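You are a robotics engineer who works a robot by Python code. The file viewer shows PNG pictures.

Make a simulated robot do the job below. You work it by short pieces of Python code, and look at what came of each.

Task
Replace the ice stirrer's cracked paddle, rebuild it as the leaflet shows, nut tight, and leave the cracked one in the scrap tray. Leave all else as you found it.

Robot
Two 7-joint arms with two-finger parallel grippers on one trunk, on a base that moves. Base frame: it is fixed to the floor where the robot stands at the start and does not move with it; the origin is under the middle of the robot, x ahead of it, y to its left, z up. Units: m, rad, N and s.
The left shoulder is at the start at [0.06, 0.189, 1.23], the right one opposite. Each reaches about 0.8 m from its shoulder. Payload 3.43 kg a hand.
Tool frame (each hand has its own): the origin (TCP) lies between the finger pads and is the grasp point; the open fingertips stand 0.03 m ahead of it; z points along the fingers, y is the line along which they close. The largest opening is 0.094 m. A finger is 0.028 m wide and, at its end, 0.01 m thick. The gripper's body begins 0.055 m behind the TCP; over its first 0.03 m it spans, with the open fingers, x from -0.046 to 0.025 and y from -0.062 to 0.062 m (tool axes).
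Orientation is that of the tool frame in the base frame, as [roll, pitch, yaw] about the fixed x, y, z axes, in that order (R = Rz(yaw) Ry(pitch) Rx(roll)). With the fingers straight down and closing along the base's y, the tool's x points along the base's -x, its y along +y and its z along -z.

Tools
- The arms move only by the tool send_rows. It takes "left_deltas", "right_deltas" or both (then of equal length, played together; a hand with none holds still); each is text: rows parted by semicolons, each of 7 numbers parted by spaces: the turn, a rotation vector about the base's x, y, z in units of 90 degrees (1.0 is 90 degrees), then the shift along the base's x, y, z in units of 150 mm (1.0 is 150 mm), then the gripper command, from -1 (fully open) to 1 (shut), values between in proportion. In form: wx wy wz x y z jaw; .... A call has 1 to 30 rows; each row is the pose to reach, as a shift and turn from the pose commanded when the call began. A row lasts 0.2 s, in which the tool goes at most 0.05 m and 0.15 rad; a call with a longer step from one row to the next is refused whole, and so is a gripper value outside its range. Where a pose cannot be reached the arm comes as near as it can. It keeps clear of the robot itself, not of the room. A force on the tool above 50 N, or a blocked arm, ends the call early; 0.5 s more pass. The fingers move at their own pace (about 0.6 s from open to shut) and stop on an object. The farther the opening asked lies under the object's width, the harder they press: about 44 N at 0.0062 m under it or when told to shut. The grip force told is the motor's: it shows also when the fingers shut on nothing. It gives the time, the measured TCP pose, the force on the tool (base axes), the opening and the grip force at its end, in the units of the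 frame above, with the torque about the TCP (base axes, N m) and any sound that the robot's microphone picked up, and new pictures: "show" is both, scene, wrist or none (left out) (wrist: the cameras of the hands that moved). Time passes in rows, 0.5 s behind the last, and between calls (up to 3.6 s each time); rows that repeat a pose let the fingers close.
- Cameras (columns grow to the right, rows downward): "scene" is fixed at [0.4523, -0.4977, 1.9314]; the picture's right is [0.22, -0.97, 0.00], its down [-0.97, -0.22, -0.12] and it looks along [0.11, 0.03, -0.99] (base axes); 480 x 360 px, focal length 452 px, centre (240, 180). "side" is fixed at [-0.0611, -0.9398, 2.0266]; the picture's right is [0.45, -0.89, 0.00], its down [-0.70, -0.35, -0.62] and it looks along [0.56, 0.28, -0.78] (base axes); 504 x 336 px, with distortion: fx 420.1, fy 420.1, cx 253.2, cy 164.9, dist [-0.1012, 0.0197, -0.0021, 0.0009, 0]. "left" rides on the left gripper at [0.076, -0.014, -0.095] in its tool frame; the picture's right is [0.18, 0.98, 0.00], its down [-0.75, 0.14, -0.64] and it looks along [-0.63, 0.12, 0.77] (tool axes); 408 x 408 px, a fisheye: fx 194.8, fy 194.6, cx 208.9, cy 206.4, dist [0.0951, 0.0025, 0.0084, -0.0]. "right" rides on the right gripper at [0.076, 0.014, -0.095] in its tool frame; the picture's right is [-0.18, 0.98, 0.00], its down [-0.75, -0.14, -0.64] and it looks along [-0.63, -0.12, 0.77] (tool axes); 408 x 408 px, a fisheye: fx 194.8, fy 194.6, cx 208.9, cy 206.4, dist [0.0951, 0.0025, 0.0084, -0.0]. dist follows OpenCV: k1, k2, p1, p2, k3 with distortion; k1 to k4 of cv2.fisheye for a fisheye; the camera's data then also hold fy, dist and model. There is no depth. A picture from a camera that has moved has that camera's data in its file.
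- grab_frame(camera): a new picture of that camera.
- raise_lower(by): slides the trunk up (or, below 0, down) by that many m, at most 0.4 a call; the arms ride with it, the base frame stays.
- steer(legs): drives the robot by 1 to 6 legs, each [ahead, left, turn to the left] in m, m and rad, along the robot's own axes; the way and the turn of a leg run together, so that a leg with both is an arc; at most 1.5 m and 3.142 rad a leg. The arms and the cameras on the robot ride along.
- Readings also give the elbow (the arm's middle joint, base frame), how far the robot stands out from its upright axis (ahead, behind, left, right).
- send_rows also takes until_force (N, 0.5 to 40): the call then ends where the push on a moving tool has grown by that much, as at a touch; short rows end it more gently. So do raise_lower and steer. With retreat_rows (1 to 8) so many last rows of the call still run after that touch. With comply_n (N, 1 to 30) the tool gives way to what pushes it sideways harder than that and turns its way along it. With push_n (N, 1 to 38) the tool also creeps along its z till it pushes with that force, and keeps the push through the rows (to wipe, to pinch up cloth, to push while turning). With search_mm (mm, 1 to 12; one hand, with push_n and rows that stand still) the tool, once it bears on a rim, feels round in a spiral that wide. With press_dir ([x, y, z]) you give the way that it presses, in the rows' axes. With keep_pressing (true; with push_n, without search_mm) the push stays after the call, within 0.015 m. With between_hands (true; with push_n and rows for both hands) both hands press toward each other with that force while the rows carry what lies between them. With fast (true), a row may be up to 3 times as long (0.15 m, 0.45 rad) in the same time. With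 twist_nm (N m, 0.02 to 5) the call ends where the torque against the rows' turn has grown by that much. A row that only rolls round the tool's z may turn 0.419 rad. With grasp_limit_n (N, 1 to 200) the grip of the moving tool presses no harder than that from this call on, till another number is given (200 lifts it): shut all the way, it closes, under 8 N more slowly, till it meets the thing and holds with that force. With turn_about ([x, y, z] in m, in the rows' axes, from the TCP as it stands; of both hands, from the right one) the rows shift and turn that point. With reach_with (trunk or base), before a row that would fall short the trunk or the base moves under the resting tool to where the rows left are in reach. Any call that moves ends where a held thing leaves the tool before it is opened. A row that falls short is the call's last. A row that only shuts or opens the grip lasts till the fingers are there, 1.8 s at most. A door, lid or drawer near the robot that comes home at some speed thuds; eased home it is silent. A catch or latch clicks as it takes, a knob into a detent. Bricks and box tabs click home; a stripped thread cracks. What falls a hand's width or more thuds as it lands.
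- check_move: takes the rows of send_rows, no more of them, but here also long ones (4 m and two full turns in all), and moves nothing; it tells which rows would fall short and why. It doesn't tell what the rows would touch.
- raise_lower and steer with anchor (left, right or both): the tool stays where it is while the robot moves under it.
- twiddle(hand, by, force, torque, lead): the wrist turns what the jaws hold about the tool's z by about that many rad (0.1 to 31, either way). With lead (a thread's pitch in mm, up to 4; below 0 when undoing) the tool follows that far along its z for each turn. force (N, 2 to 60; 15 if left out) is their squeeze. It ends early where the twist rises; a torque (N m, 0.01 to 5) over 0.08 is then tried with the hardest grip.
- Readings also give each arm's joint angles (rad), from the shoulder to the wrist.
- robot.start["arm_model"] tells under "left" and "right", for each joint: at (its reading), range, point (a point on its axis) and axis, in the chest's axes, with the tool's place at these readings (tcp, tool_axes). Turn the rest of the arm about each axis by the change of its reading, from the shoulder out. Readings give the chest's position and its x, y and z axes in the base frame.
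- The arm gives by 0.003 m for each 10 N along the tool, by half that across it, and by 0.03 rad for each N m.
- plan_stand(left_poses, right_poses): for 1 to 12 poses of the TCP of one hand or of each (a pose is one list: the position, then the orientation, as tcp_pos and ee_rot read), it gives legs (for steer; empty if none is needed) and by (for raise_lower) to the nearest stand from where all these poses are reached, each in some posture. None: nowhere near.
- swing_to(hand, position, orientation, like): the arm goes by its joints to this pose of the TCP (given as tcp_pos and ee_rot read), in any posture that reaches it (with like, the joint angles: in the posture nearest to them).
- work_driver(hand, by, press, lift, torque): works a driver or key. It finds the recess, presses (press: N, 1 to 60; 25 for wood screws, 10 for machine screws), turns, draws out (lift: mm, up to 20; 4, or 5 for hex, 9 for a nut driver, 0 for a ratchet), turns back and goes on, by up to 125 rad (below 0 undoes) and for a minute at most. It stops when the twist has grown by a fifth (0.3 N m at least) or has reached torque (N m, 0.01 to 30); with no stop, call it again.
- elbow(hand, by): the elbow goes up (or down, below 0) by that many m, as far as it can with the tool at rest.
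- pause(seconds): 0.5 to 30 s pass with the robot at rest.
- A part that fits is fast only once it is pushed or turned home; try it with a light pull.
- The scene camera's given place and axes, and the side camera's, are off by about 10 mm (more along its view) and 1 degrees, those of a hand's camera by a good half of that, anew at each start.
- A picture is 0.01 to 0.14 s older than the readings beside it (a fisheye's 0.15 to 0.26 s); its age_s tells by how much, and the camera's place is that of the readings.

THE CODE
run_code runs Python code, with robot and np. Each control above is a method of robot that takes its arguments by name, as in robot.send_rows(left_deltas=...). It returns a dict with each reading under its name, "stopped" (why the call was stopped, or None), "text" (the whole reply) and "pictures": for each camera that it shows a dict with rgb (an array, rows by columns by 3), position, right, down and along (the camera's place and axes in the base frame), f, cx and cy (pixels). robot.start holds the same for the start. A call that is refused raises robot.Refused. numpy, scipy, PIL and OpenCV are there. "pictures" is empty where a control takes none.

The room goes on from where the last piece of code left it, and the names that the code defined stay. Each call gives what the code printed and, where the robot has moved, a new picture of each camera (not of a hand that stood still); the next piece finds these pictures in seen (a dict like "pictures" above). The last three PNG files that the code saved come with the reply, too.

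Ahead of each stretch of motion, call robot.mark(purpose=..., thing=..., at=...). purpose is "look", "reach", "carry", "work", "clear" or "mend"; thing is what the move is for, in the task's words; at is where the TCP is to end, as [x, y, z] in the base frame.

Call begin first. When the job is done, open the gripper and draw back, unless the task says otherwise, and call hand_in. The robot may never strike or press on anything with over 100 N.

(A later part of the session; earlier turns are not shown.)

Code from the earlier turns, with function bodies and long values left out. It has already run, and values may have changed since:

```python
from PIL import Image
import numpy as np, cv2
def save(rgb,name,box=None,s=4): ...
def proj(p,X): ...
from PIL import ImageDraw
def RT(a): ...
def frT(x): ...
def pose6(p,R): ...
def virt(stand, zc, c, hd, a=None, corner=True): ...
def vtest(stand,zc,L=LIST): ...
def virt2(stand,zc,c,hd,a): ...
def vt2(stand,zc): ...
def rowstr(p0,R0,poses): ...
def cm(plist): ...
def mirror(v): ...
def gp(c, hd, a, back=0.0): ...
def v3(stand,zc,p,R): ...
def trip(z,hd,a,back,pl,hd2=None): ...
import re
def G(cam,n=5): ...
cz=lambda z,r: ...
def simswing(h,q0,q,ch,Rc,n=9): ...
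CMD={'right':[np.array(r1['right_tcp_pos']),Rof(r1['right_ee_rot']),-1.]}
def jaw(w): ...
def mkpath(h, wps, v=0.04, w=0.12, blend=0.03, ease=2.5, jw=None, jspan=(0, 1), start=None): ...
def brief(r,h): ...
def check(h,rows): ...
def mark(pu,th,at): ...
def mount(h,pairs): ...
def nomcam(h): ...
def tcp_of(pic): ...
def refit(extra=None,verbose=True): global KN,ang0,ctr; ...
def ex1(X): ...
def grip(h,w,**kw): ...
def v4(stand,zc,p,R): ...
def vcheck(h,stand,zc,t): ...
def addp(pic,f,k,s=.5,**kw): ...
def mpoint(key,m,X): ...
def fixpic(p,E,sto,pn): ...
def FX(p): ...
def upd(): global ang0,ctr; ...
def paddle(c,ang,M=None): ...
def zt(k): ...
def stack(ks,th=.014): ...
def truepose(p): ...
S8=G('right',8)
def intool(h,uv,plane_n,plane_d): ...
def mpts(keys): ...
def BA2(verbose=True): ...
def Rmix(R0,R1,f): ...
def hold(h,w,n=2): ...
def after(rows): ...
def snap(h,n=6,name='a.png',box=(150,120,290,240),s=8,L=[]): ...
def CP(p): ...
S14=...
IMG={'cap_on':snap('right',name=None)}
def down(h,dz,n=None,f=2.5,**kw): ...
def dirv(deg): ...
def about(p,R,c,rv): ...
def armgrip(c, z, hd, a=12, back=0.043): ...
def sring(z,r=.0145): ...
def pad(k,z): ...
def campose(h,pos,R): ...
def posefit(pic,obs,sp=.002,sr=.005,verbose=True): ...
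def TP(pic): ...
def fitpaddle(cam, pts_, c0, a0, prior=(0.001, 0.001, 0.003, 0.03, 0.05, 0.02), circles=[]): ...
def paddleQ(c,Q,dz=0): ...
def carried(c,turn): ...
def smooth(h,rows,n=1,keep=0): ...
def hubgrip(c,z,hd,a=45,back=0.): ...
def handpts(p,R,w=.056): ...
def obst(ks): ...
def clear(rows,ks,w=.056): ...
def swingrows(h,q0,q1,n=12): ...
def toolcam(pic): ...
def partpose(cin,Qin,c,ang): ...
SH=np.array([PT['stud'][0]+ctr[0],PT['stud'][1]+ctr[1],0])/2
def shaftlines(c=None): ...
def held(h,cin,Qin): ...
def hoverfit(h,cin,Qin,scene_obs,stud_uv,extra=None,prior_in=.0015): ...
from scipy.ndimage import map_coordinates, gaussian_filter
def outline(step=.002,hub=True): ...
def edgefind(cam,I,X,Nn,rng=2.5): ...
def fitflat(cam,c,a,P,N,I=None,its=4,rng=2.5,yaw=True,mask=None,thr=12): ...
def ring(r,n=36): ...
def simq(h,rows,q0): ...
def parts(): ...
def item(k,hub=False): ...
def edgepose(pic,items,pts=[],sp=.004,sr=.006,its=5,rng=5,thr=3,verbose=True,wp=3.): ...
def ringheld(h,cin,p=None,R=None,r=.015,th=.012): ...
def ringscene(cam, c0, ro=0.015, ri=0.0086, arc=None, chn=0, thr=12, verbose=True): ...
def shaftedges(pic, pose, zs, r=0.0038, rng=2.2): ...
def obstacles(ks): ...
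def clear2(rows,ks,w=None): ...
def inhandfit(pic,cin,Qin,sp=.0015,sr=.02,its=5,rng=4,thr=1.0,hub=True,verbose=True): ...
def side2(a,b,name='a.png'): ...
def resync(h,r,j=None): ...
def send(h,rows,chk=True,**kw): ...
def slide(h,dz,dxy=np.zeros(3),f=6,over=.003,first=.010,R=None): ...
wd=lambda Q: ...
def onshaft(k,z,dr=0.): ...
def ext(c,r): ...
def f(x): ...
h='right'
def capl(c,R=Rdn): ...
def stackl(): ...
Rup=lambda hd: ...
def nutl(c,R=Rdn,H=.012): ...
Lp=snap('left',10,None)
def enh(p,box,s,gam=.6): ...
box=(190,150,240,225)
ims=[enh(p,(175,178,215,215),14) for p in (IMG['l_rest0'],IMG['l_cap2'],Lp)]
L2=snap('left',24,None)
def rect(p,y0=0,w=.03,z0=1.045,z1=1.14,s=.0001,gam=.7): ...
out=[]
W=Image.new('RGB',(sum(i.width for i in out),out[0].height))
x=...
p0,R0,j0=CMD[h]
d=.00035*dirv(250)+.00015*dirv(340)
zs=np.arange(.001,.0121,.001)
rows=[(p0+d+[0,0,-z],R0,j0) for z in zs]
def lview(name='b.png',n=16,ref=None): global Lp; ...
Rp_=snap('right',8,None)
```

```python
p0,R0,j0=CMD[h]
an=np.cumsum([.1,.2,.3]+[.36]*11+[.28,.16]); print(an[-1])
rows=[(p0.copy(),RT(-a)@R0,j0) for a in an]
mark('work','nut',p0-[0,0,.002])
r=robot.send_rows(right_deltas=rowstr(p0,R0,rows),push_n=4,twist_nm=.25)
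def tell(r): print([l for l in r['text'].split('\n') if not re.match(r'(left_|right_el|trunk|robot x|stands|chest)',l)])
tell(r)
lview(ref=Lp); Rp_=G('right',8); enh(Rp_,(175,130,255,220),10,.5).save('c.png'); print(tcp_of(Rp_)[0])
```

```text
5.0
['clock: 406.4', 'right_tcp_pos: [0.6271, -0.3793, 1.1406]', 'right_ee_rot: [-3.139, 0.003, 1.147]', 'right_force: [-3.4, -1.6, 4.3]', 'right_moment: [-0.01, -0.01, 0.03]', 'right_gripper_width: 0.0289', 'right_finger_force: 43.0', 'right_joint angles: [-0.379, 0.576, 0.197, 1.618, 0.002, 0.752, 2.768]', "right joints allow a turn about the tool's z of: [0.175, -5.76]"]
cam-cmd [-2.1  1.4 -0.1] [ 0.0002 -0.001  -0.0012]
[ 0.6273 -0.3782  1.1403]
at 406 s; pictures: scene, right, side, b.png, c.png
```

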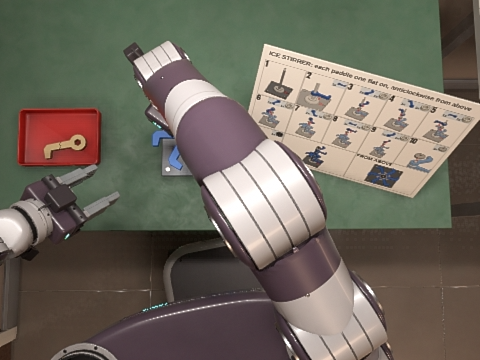

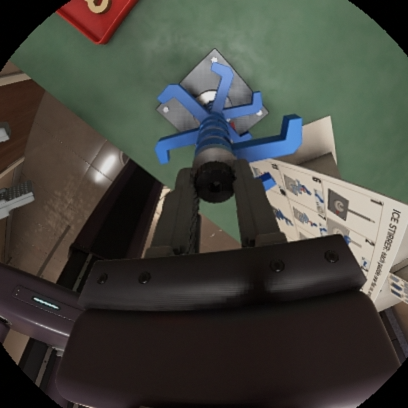

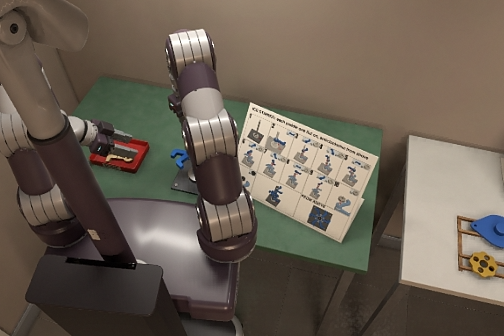

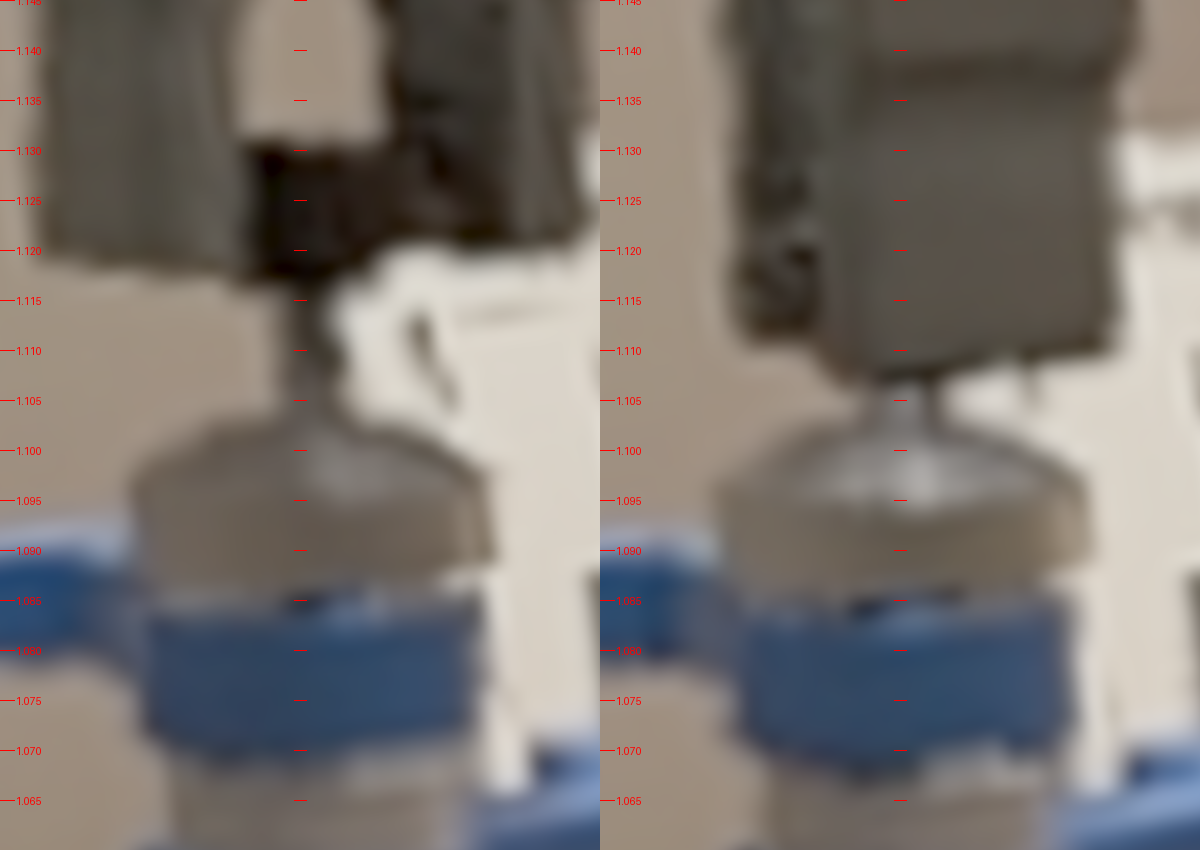

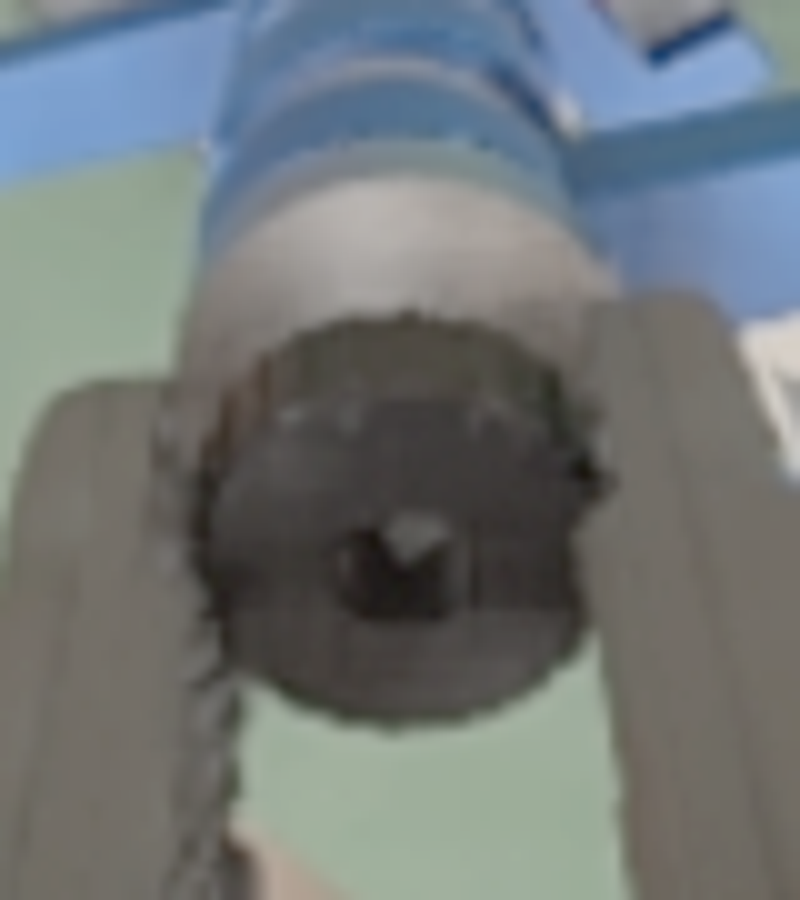

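```python
mark('work','nut',[.6275,-.3785,1.1338])
r=robot.twiddle(hand='right',by=31,force=20,torque=.7,lead=1.3)
tell(r)
lview(ref=Lp); Rp_=G('right',8); side2(enh(Rp_,(175,130,255,220),9,.5),enh(S8,(175,130,255,220),9,.5),'c.png'); print(tcp_of(Rp_)[0])
```

```text
['clock: 473.2', 'right_tcp_pos: [0.6278, -0.3756, 1.1362]', 'right_ee_rot: [3.131, -0.002, 1.302]', 'right_force: [0.0, 0.6, -0.2]', 'right_mean force: [0.22, -0.08, -0.33]', 'right_moment: [-0.02, 0.01, 0.04]', 'right_gripper_width: 0.045', 'right_finger_force: 0.0', 'right_joint angles: [-0.387, 0.471, 0.417, 1.482, -0.012, 0.763, 2.632]', 'fingers rolled: 18.675', 'strokes: 7']
cam-cmd [-1.8  0.8 -0.4] [-0.0005 -0.001  -0.0014]
[ 0.6281 -0.375   1.136 ]
at 473 s; pictures: scene, right, side, b.png, c.png
```

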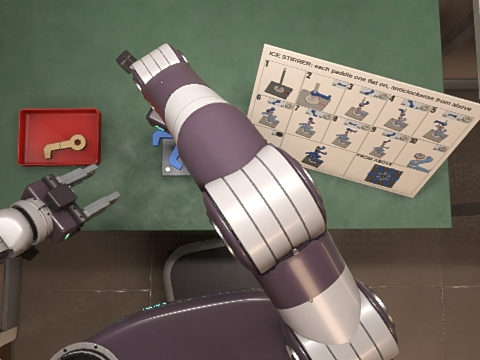

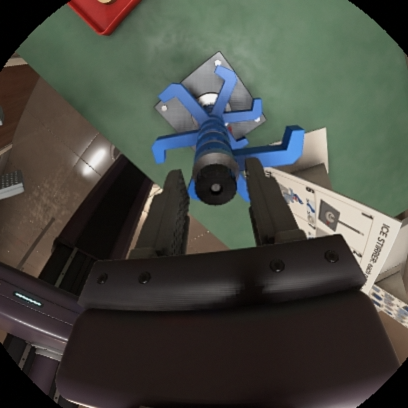

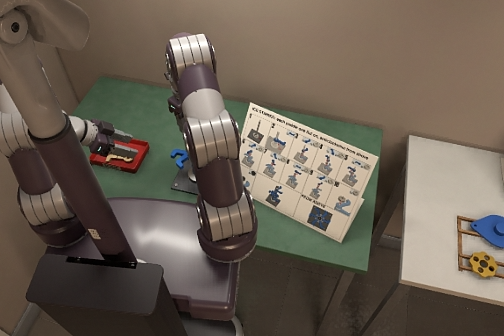

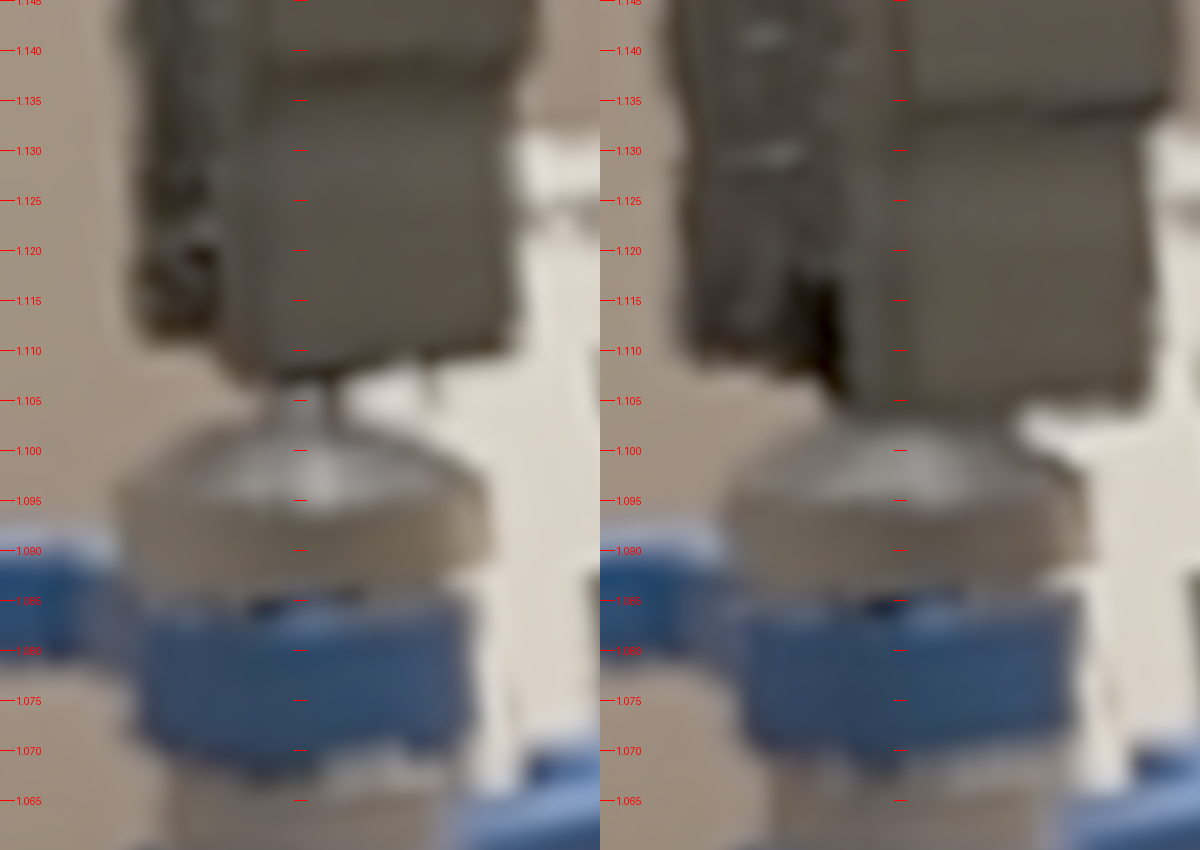

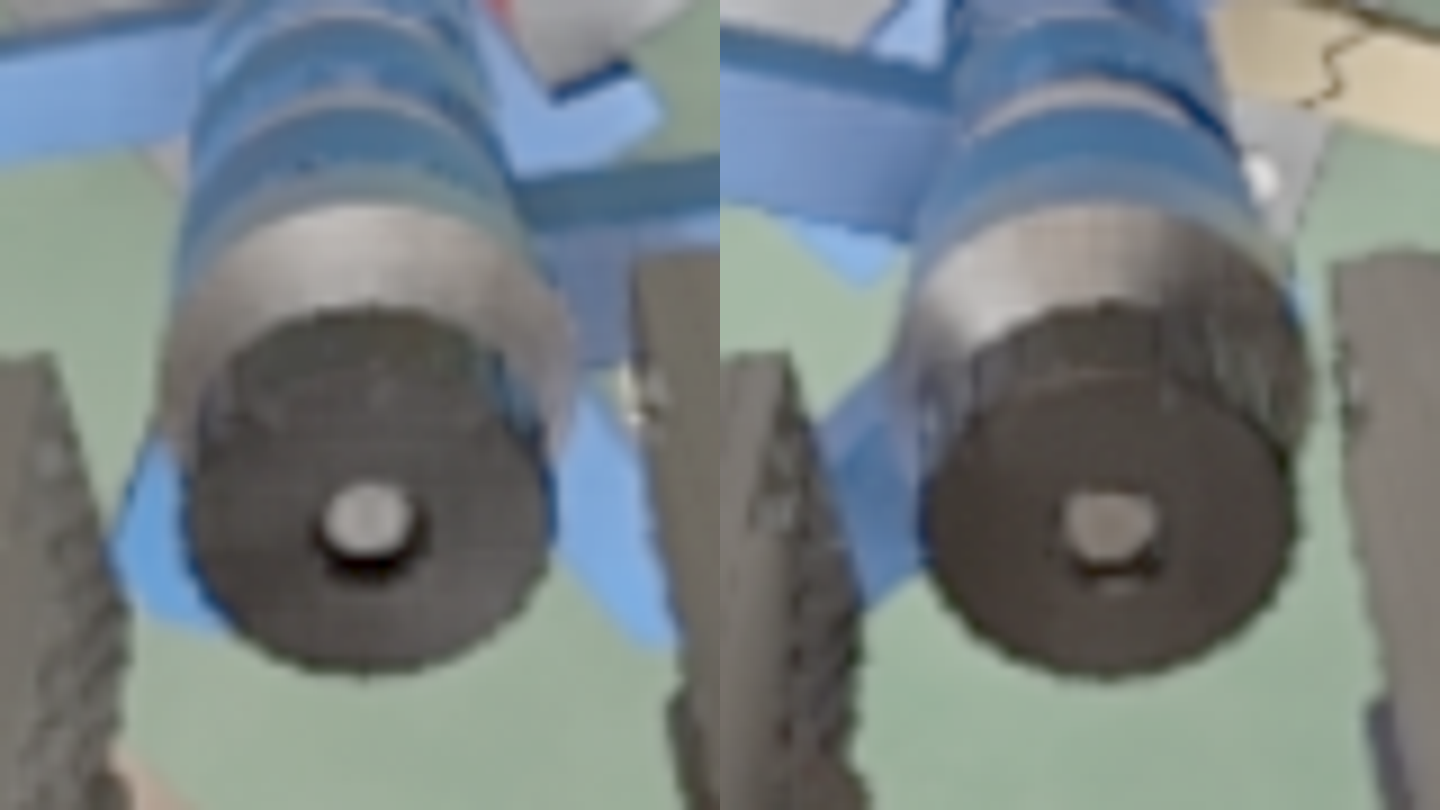

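```python
mark('work','nut',[.628,-.3765,1.135])
r=robot.twiddle(hand='right',by=12,force=20,torque=.7,lead=1.3)
tell(r)
lview(ref=Lp); Rp_=G('right',8); side2(enh(Rp_,(175,130,255,220),9,.5),enh(S8,(175,130,255,220),9,.5),'c.png'); print(tcp_of(Rp_)[0])
```

```text
['clock: 523.9', 'right_tcp_pos: [0.6276, -0.3761, 1.1359]', 'right_ee_rot: [3.136, 0.005, 1.883]', 'right_force: [-0.4, -0.3, 0.1]', 'right_mean force: [-0.01, 0.15, 0.18]', 'right_moment: [0.0, 0.01, -0.01]', 'right_gripper_width: 0.0448', 'right_finger_force: 0.0', 'right_joint angles: [-0.387, 0.459, 0.449, 1.454, -0.012, 0.778, 2.049]', 'fingers rolled: 12.008', 'strokes: 5']
cam-cmd [-1.8  0.8 -0.4] [-0.0004 -0.001  -0.0014]
[ 0.6272 -0.3764  1.1354]
at 524 s; pictures: scene, right, side, b.png, c.png
```

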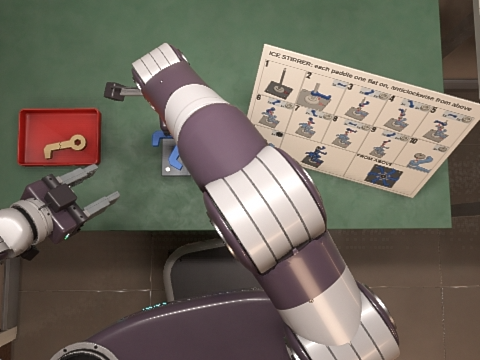

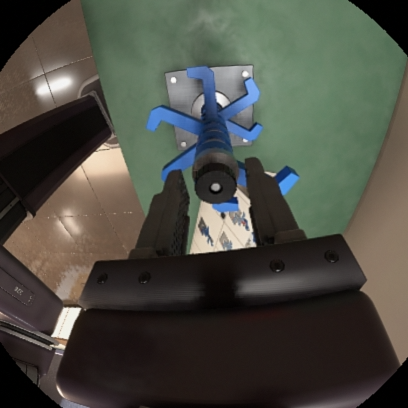

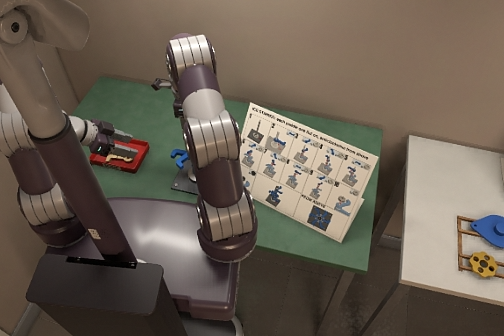

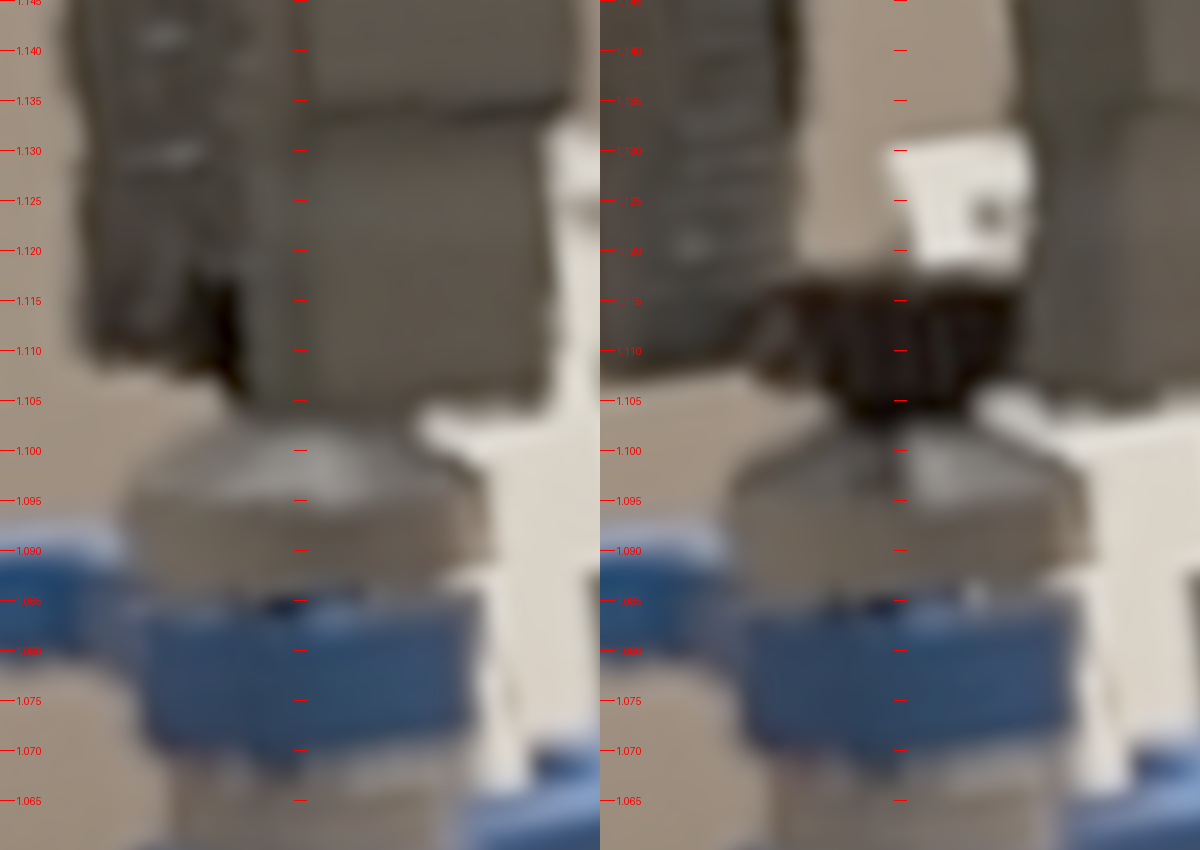

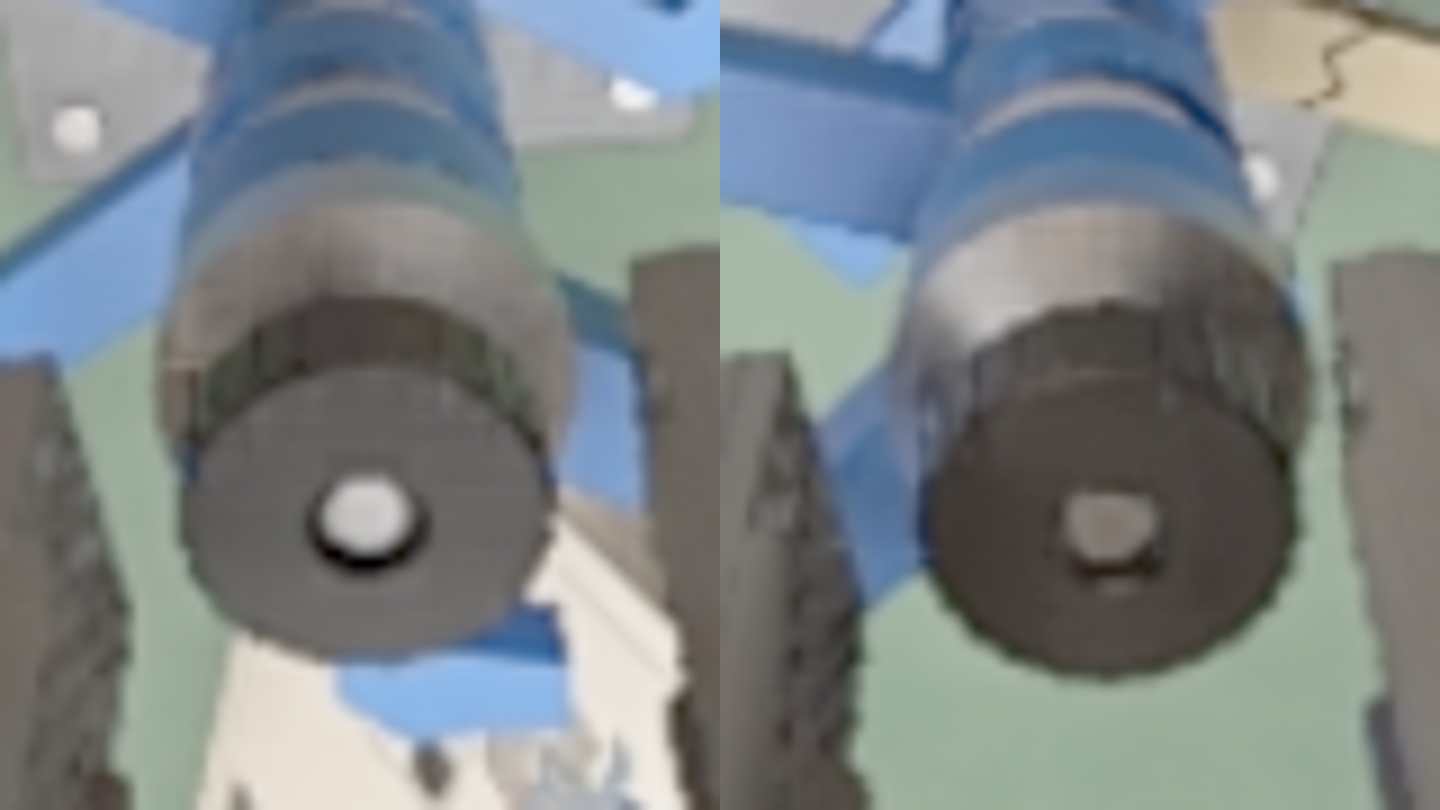

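```python
IMG['nut_run']=Rp_
resync(h,r,jaw(.0448)); p0,R0,_=CMD[h]
mark('work','nut',p0)
r=robot.send_rows(right_deltas=rowstr(p0,R0,[(p0,R0,jaw(.022))]*2)); tell(r); CMD[h][2]=jaw(.022)
an=np.cumsum([.03]+[.05]*15)
r=robot.send_rows(right_deltas=rowstr(p0,R0,[(p0,RT(-a)@R0,jaw(.022)) for a in an]),twist_nm=.6); tell(r)
Rp_=G('right',8); side2(enh(Rp_,(175,130,255,220),9,.5),enh(IMG['nut_run'],(175,130,255,220),9,.5),'c.png'); print(tcp_of(Rp_)[0])
```

```text
resync [ 0.6274 -0.3763  1.1357] [3.136 0.006 1.883]
['clock: 524.8', 'right_tcp_pos: [0.6274, -0.3761, 1.1359]', 'right_ee_rot: [3.137, 0.007, 1.883]', 'right_force: [-0.5, -0.5, 0.3]', 'right_mean force: [0.14, 0.01, 0.07]', 'right_moment: [0.07, 0.02, 0.02]', 'right_gripper_width: 0.0287', 'right_finger_force: 43.5', 'right_joint angles: [-0.387, 0.459, 0.449, 1.454, -0.014, 0.777, 2.051]', "right joints allow a turn about the tool's z of: [0.873, -5.061]"]
['clock: 529.0', 'right_tcp_pos: [0.6274, -0.3782, 1.1353]', 'right_ee_rot: [3.136, 0.01, 1.28]', 'right_force: [1.0, -0.1, -0.7]', 'right_moment: [0.15, 0.23, -0.09]', 'right_gripper_width: 0.0268', 'right_finger_force: 35.1', 'right_joint angles: [-0.387, 0.463, 0.449, 1.45, -0.014, 0.785, 2.653]', "right joints allow a turn about the tool's z of: [0.349, -5.585]", 'stopped in row 14 (right hand): the torque grew by the amount asked; the commanded pose is now the measured one']
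[ 0.6271 -0.3777  1.1366]
at 529 s; pictures: scene, right, side, c.png
```

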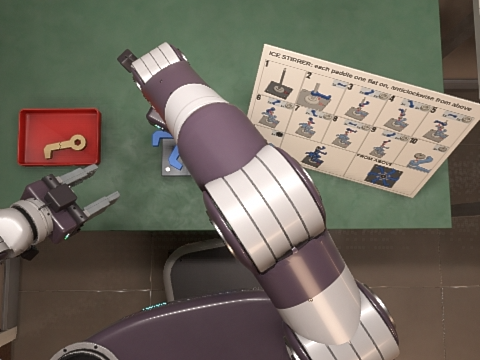

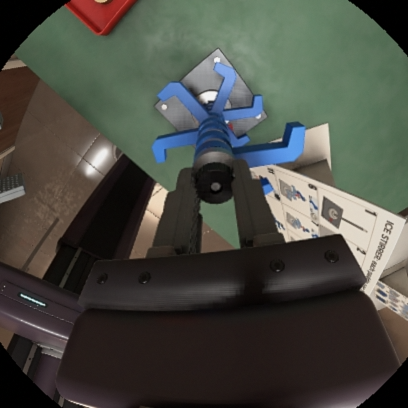

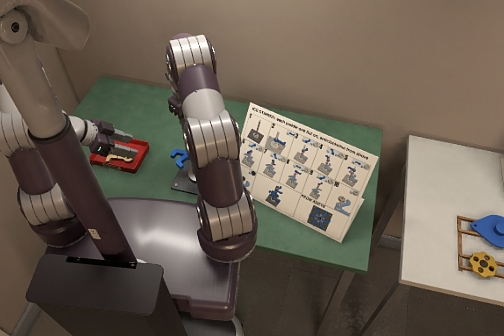

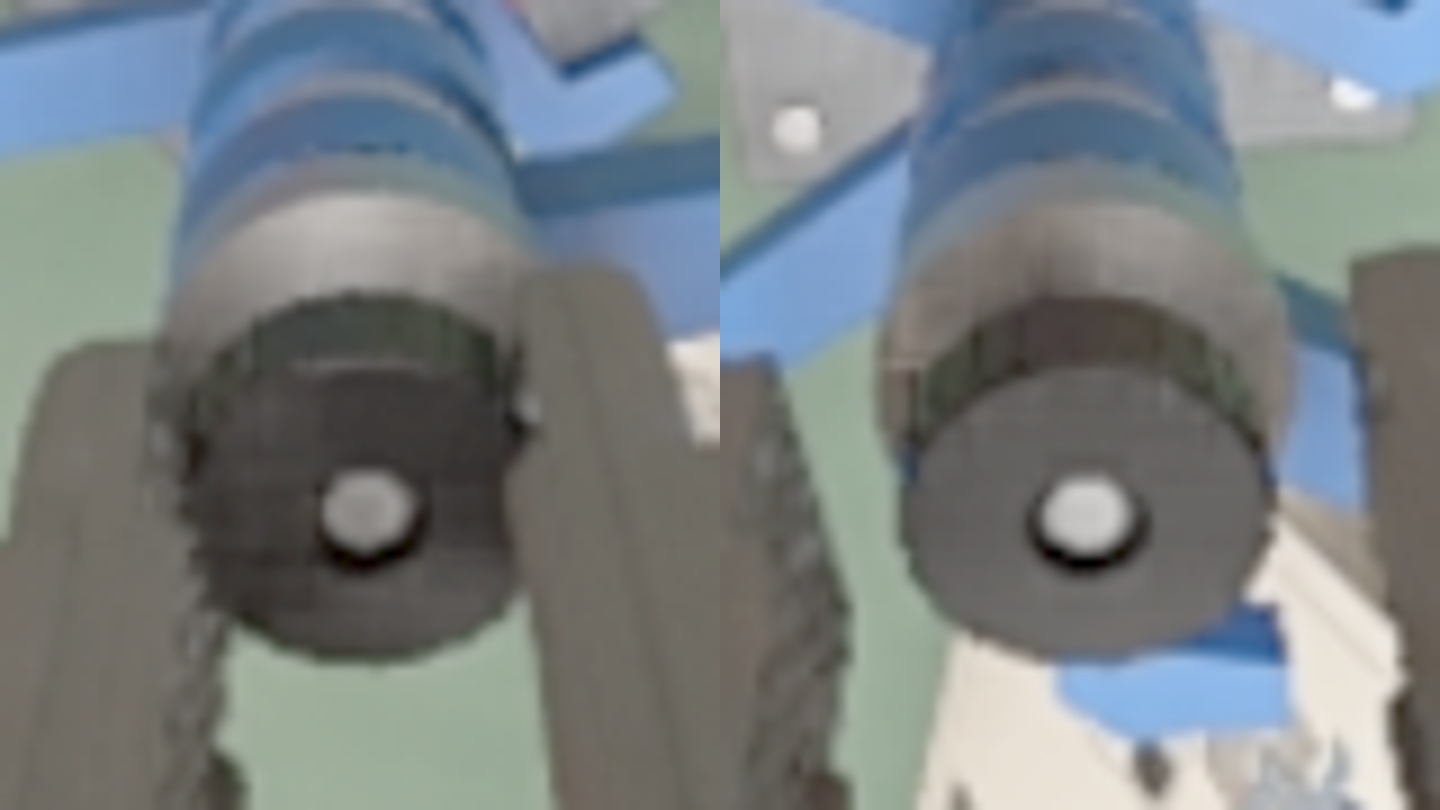

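```python
resync(h,r,jaw(.021)); p0,R0,_=CMD[h]; y0=r['right_joint angles'][6]
mark('work','nut',p0)
an=np.cumsum([.015]*16)
r=robot.send_rows(right_deltas=rowstr(p0,R0,[(p0,RT(-a)@R0,jaw(.021)) for a in an]),twist_nm=.7); tell(r); print('turned',r['right_joint angles'][6]-y0)
Rq=G('right',8); side2(enh(Rq,(175,130,255,220),9,.5),enh(Rp_,(175,130,255,220),9,.5),'c.png')
```

```text
resync [ 0.6273 -0.378   1.136 ] [3.136 0.01  1.28 ]
['clock: 532.4', 'right_tcp_pos: [0.6274, -0.3782, 1.1353]', 'right_ee_rot: [3.138, 0.012, 1.196]', 'right_force: [-0.4, 1.5, -0.5]', 'right_moment: [0.11, 0.15, 0.11]', 'right_gripper_width: 0.0269', 'right_finger_force: 36.3', 'right_joint angles: [-0.386, 0.464, 0.449, 1.447, -0.01, 0.789, 2.733]', "right joints allow a turn about the tool's z of: [0.175, -5.585]", 'stopped in row 9 (right hand): the torque grew by the amount asked; the commanded pose is now the measured one']
turned 0.08000000000000007
at 532 s; pictures: scene, right, side, c.png
```

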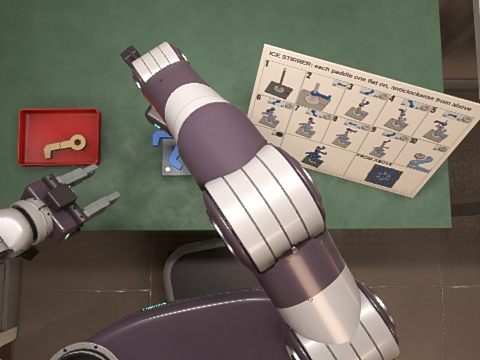

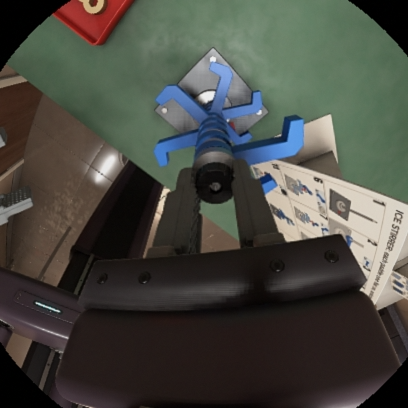

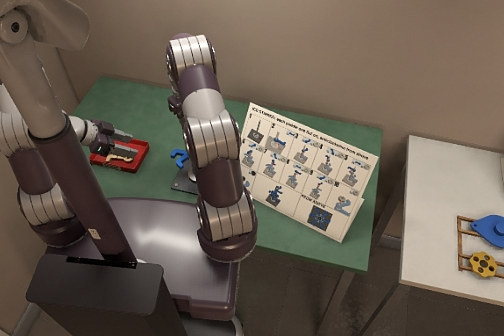

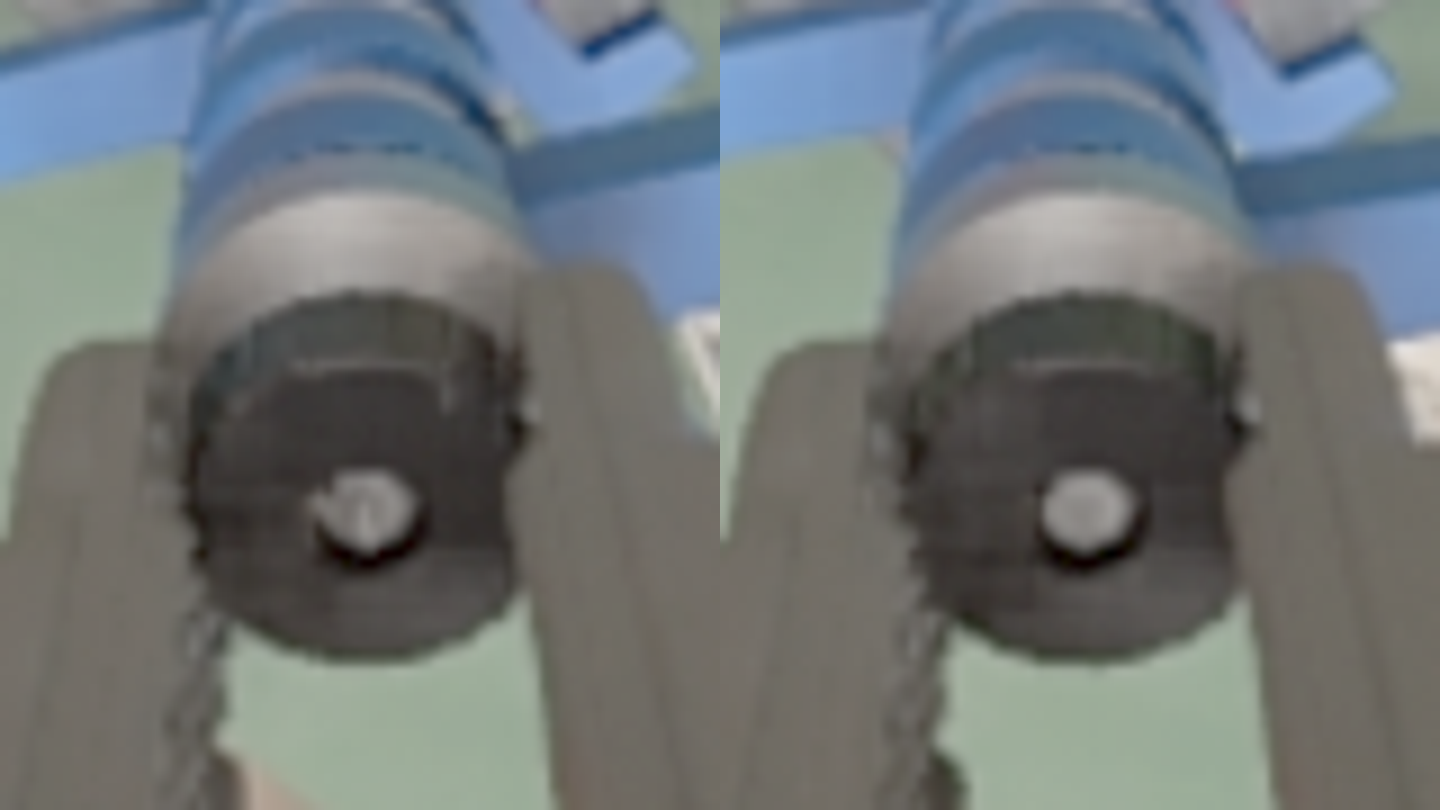

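```python
resync(h,r,jaw(.018)); p0,R0,_=CMD[h]; y0=r['right_joint angles'][6]
mark('work','nut',p0)
an=np.cumsum([.012]*15)
r=robot.send_rows(right_deltas=rowstr(p0,R0,[(p0,RT(-a)@R0,jaw(.018)) for a in an]),twist_nm=.85); tell(r); print('turned',r['right_joint angles'][6]-y0)
Rq2=G('right',8); side2(enh(Rq2,(175,130,255,220),9,.5),enh(Rq,(175,130,255,220),9,.5),'c.png')
```

```text
resync [ 0.6276 -0.3784  1.1354] [3.137 0.012 1.197]
['clock: 537.5', 'right_tcp_pos: [0.6273, -0.3782, 1.1353]', 'right_ee_rot: [3.135, 0.012, 1.038]', 'right_force: [0.4, 0.1, 1.6]', 'right_moment: [-0.04, 0.02, 0.65]', 'right_gripper_width: 0.0279', 'right_finger_force: 39.4', 'right_joint angles: [-0.387, 0.466, 0.447, 1.445, -0.012, 0.792, 2.892]', "right joints allow a turn about the tool's z of: [0.0, -5.76]"]
turned 0.1589999999999998
at 538 s; pictures: scene, right, side, c.png
```

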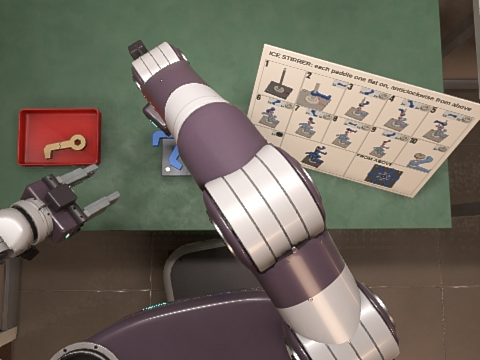

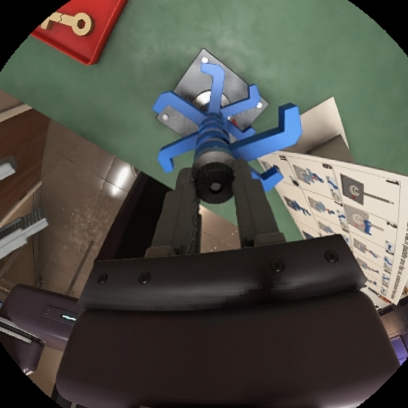

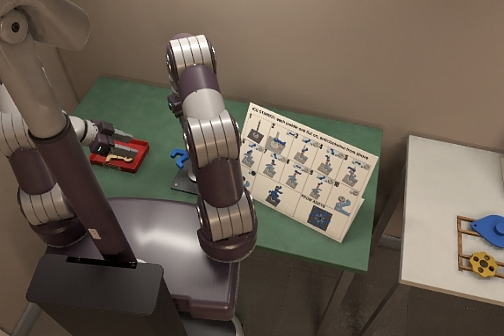

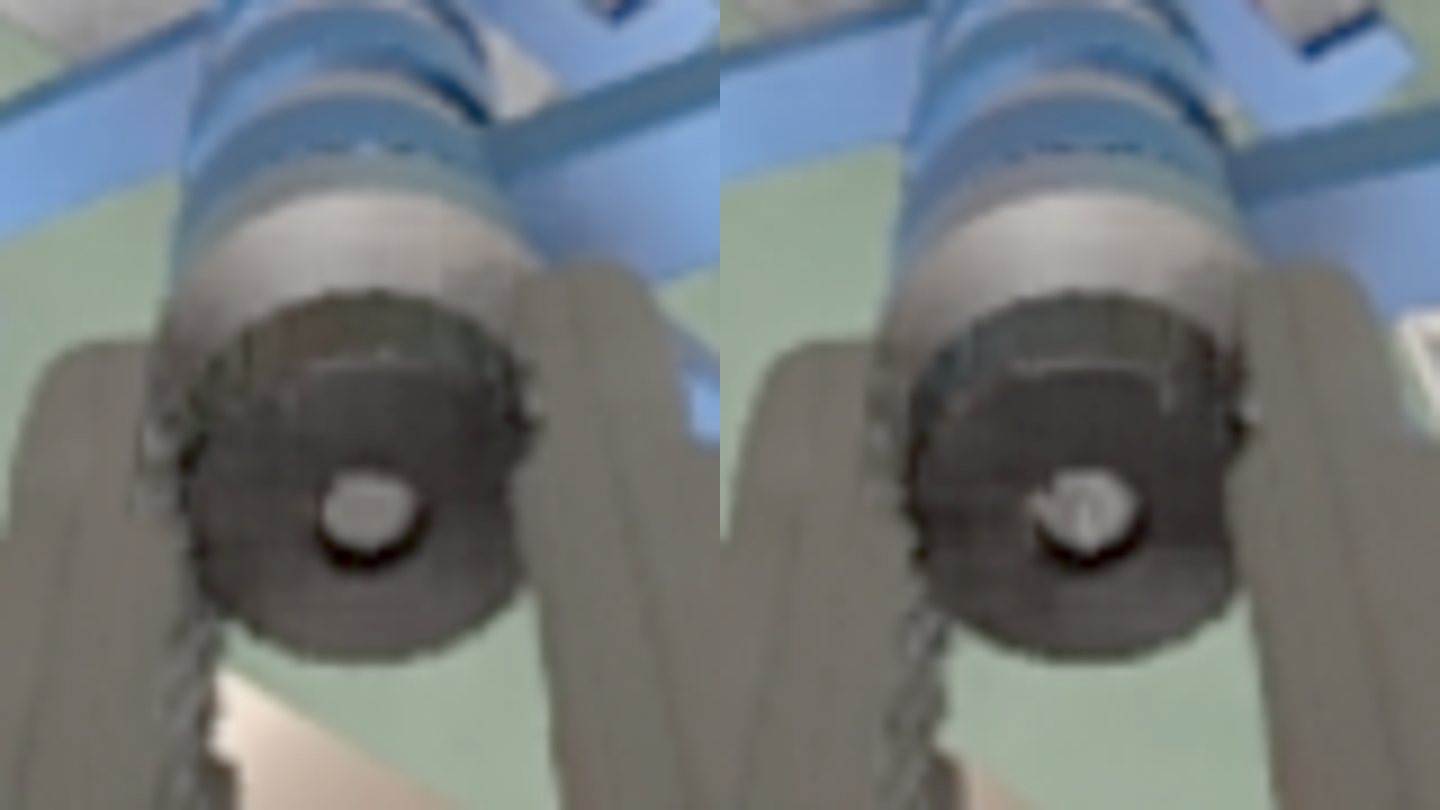

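```python
resync(h,r); p0,R0,_=CMD[h]
end=frT([-.12,-.27,1.26])
rows=mkpath(h,[(p0+[0,0,.06],R0,.025),(end,Rup(-70),.04)],blend=.04,start=[p0,R0,jaw(.06)])
print(len(rows),clear2(rows,[1,2,3,4,5,6,7,8]),check(h,rows))
mark('clear','nut',end)
r=send(h,[(p0,R0,jaw(.06))]*2+rows); tell(r)
Sc=G('scene',10); Sd=G('side',10)
save(Sc['rgb'],'a.png',(10,60,260,200),6)
Lp=snap('left',16,None); side2(enh(Lp,(140,70,270,220),6,.7).rotate(180),enh(Sd,(160,105,240,205),9,.9),'b.png')
Rp_=G('right',8); save(Rp_['rgb'],'c.png',s=2.5)
```

```text
resync [ 0.6277 -0.3778  1.1356] [3.135 0.013 1.038]
14 [27, 33, 48, 63, 77, 102, 127, 149, 166, 176, 183, 190, 195, 197] True
right t 541.4 stop None | dpos [ 1.2  0.3 -0.1] drot [-0.     0.006 -0.019] F [-0.2, 0.3, -0.1] M [0.0, -0.02, 0.02] w 0.06 0.1 q [0.335, -0.232, 0.363, 2.124, 0.0, 0.892, 1.089] ch [0.1924, -0.529, 1.3018]
    ["right joints allow a turn about the tool's z of: [1.92, -4.014]"]
['clock: 541.4', 'right_tcp_pos: [0.5693, -0.6663, 1.2599]', 'right_ee_rot: [-3.136, -0.003, 2.112]', 'right_force: [-0.2, 0.3, -0.1]', 'right_moment: [0.0, -0.02, 0.02]', 'right_gripper_width: 0.06', 'right_finger_force: 0.1', 'right_joint angles: [0.335, -0.232, 0.363, 2.124, 0.0, 0.892, 1.089]', "right joints allow a turn about the tool's z of: [1.92, -4.014]"]
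cam-cmd [-1.3 -0.4  0.6] [-0.0008 -0.0026 -0.001 ]
at 541 s; pictures: scene, right, side, a.png, b.png, c.png
```

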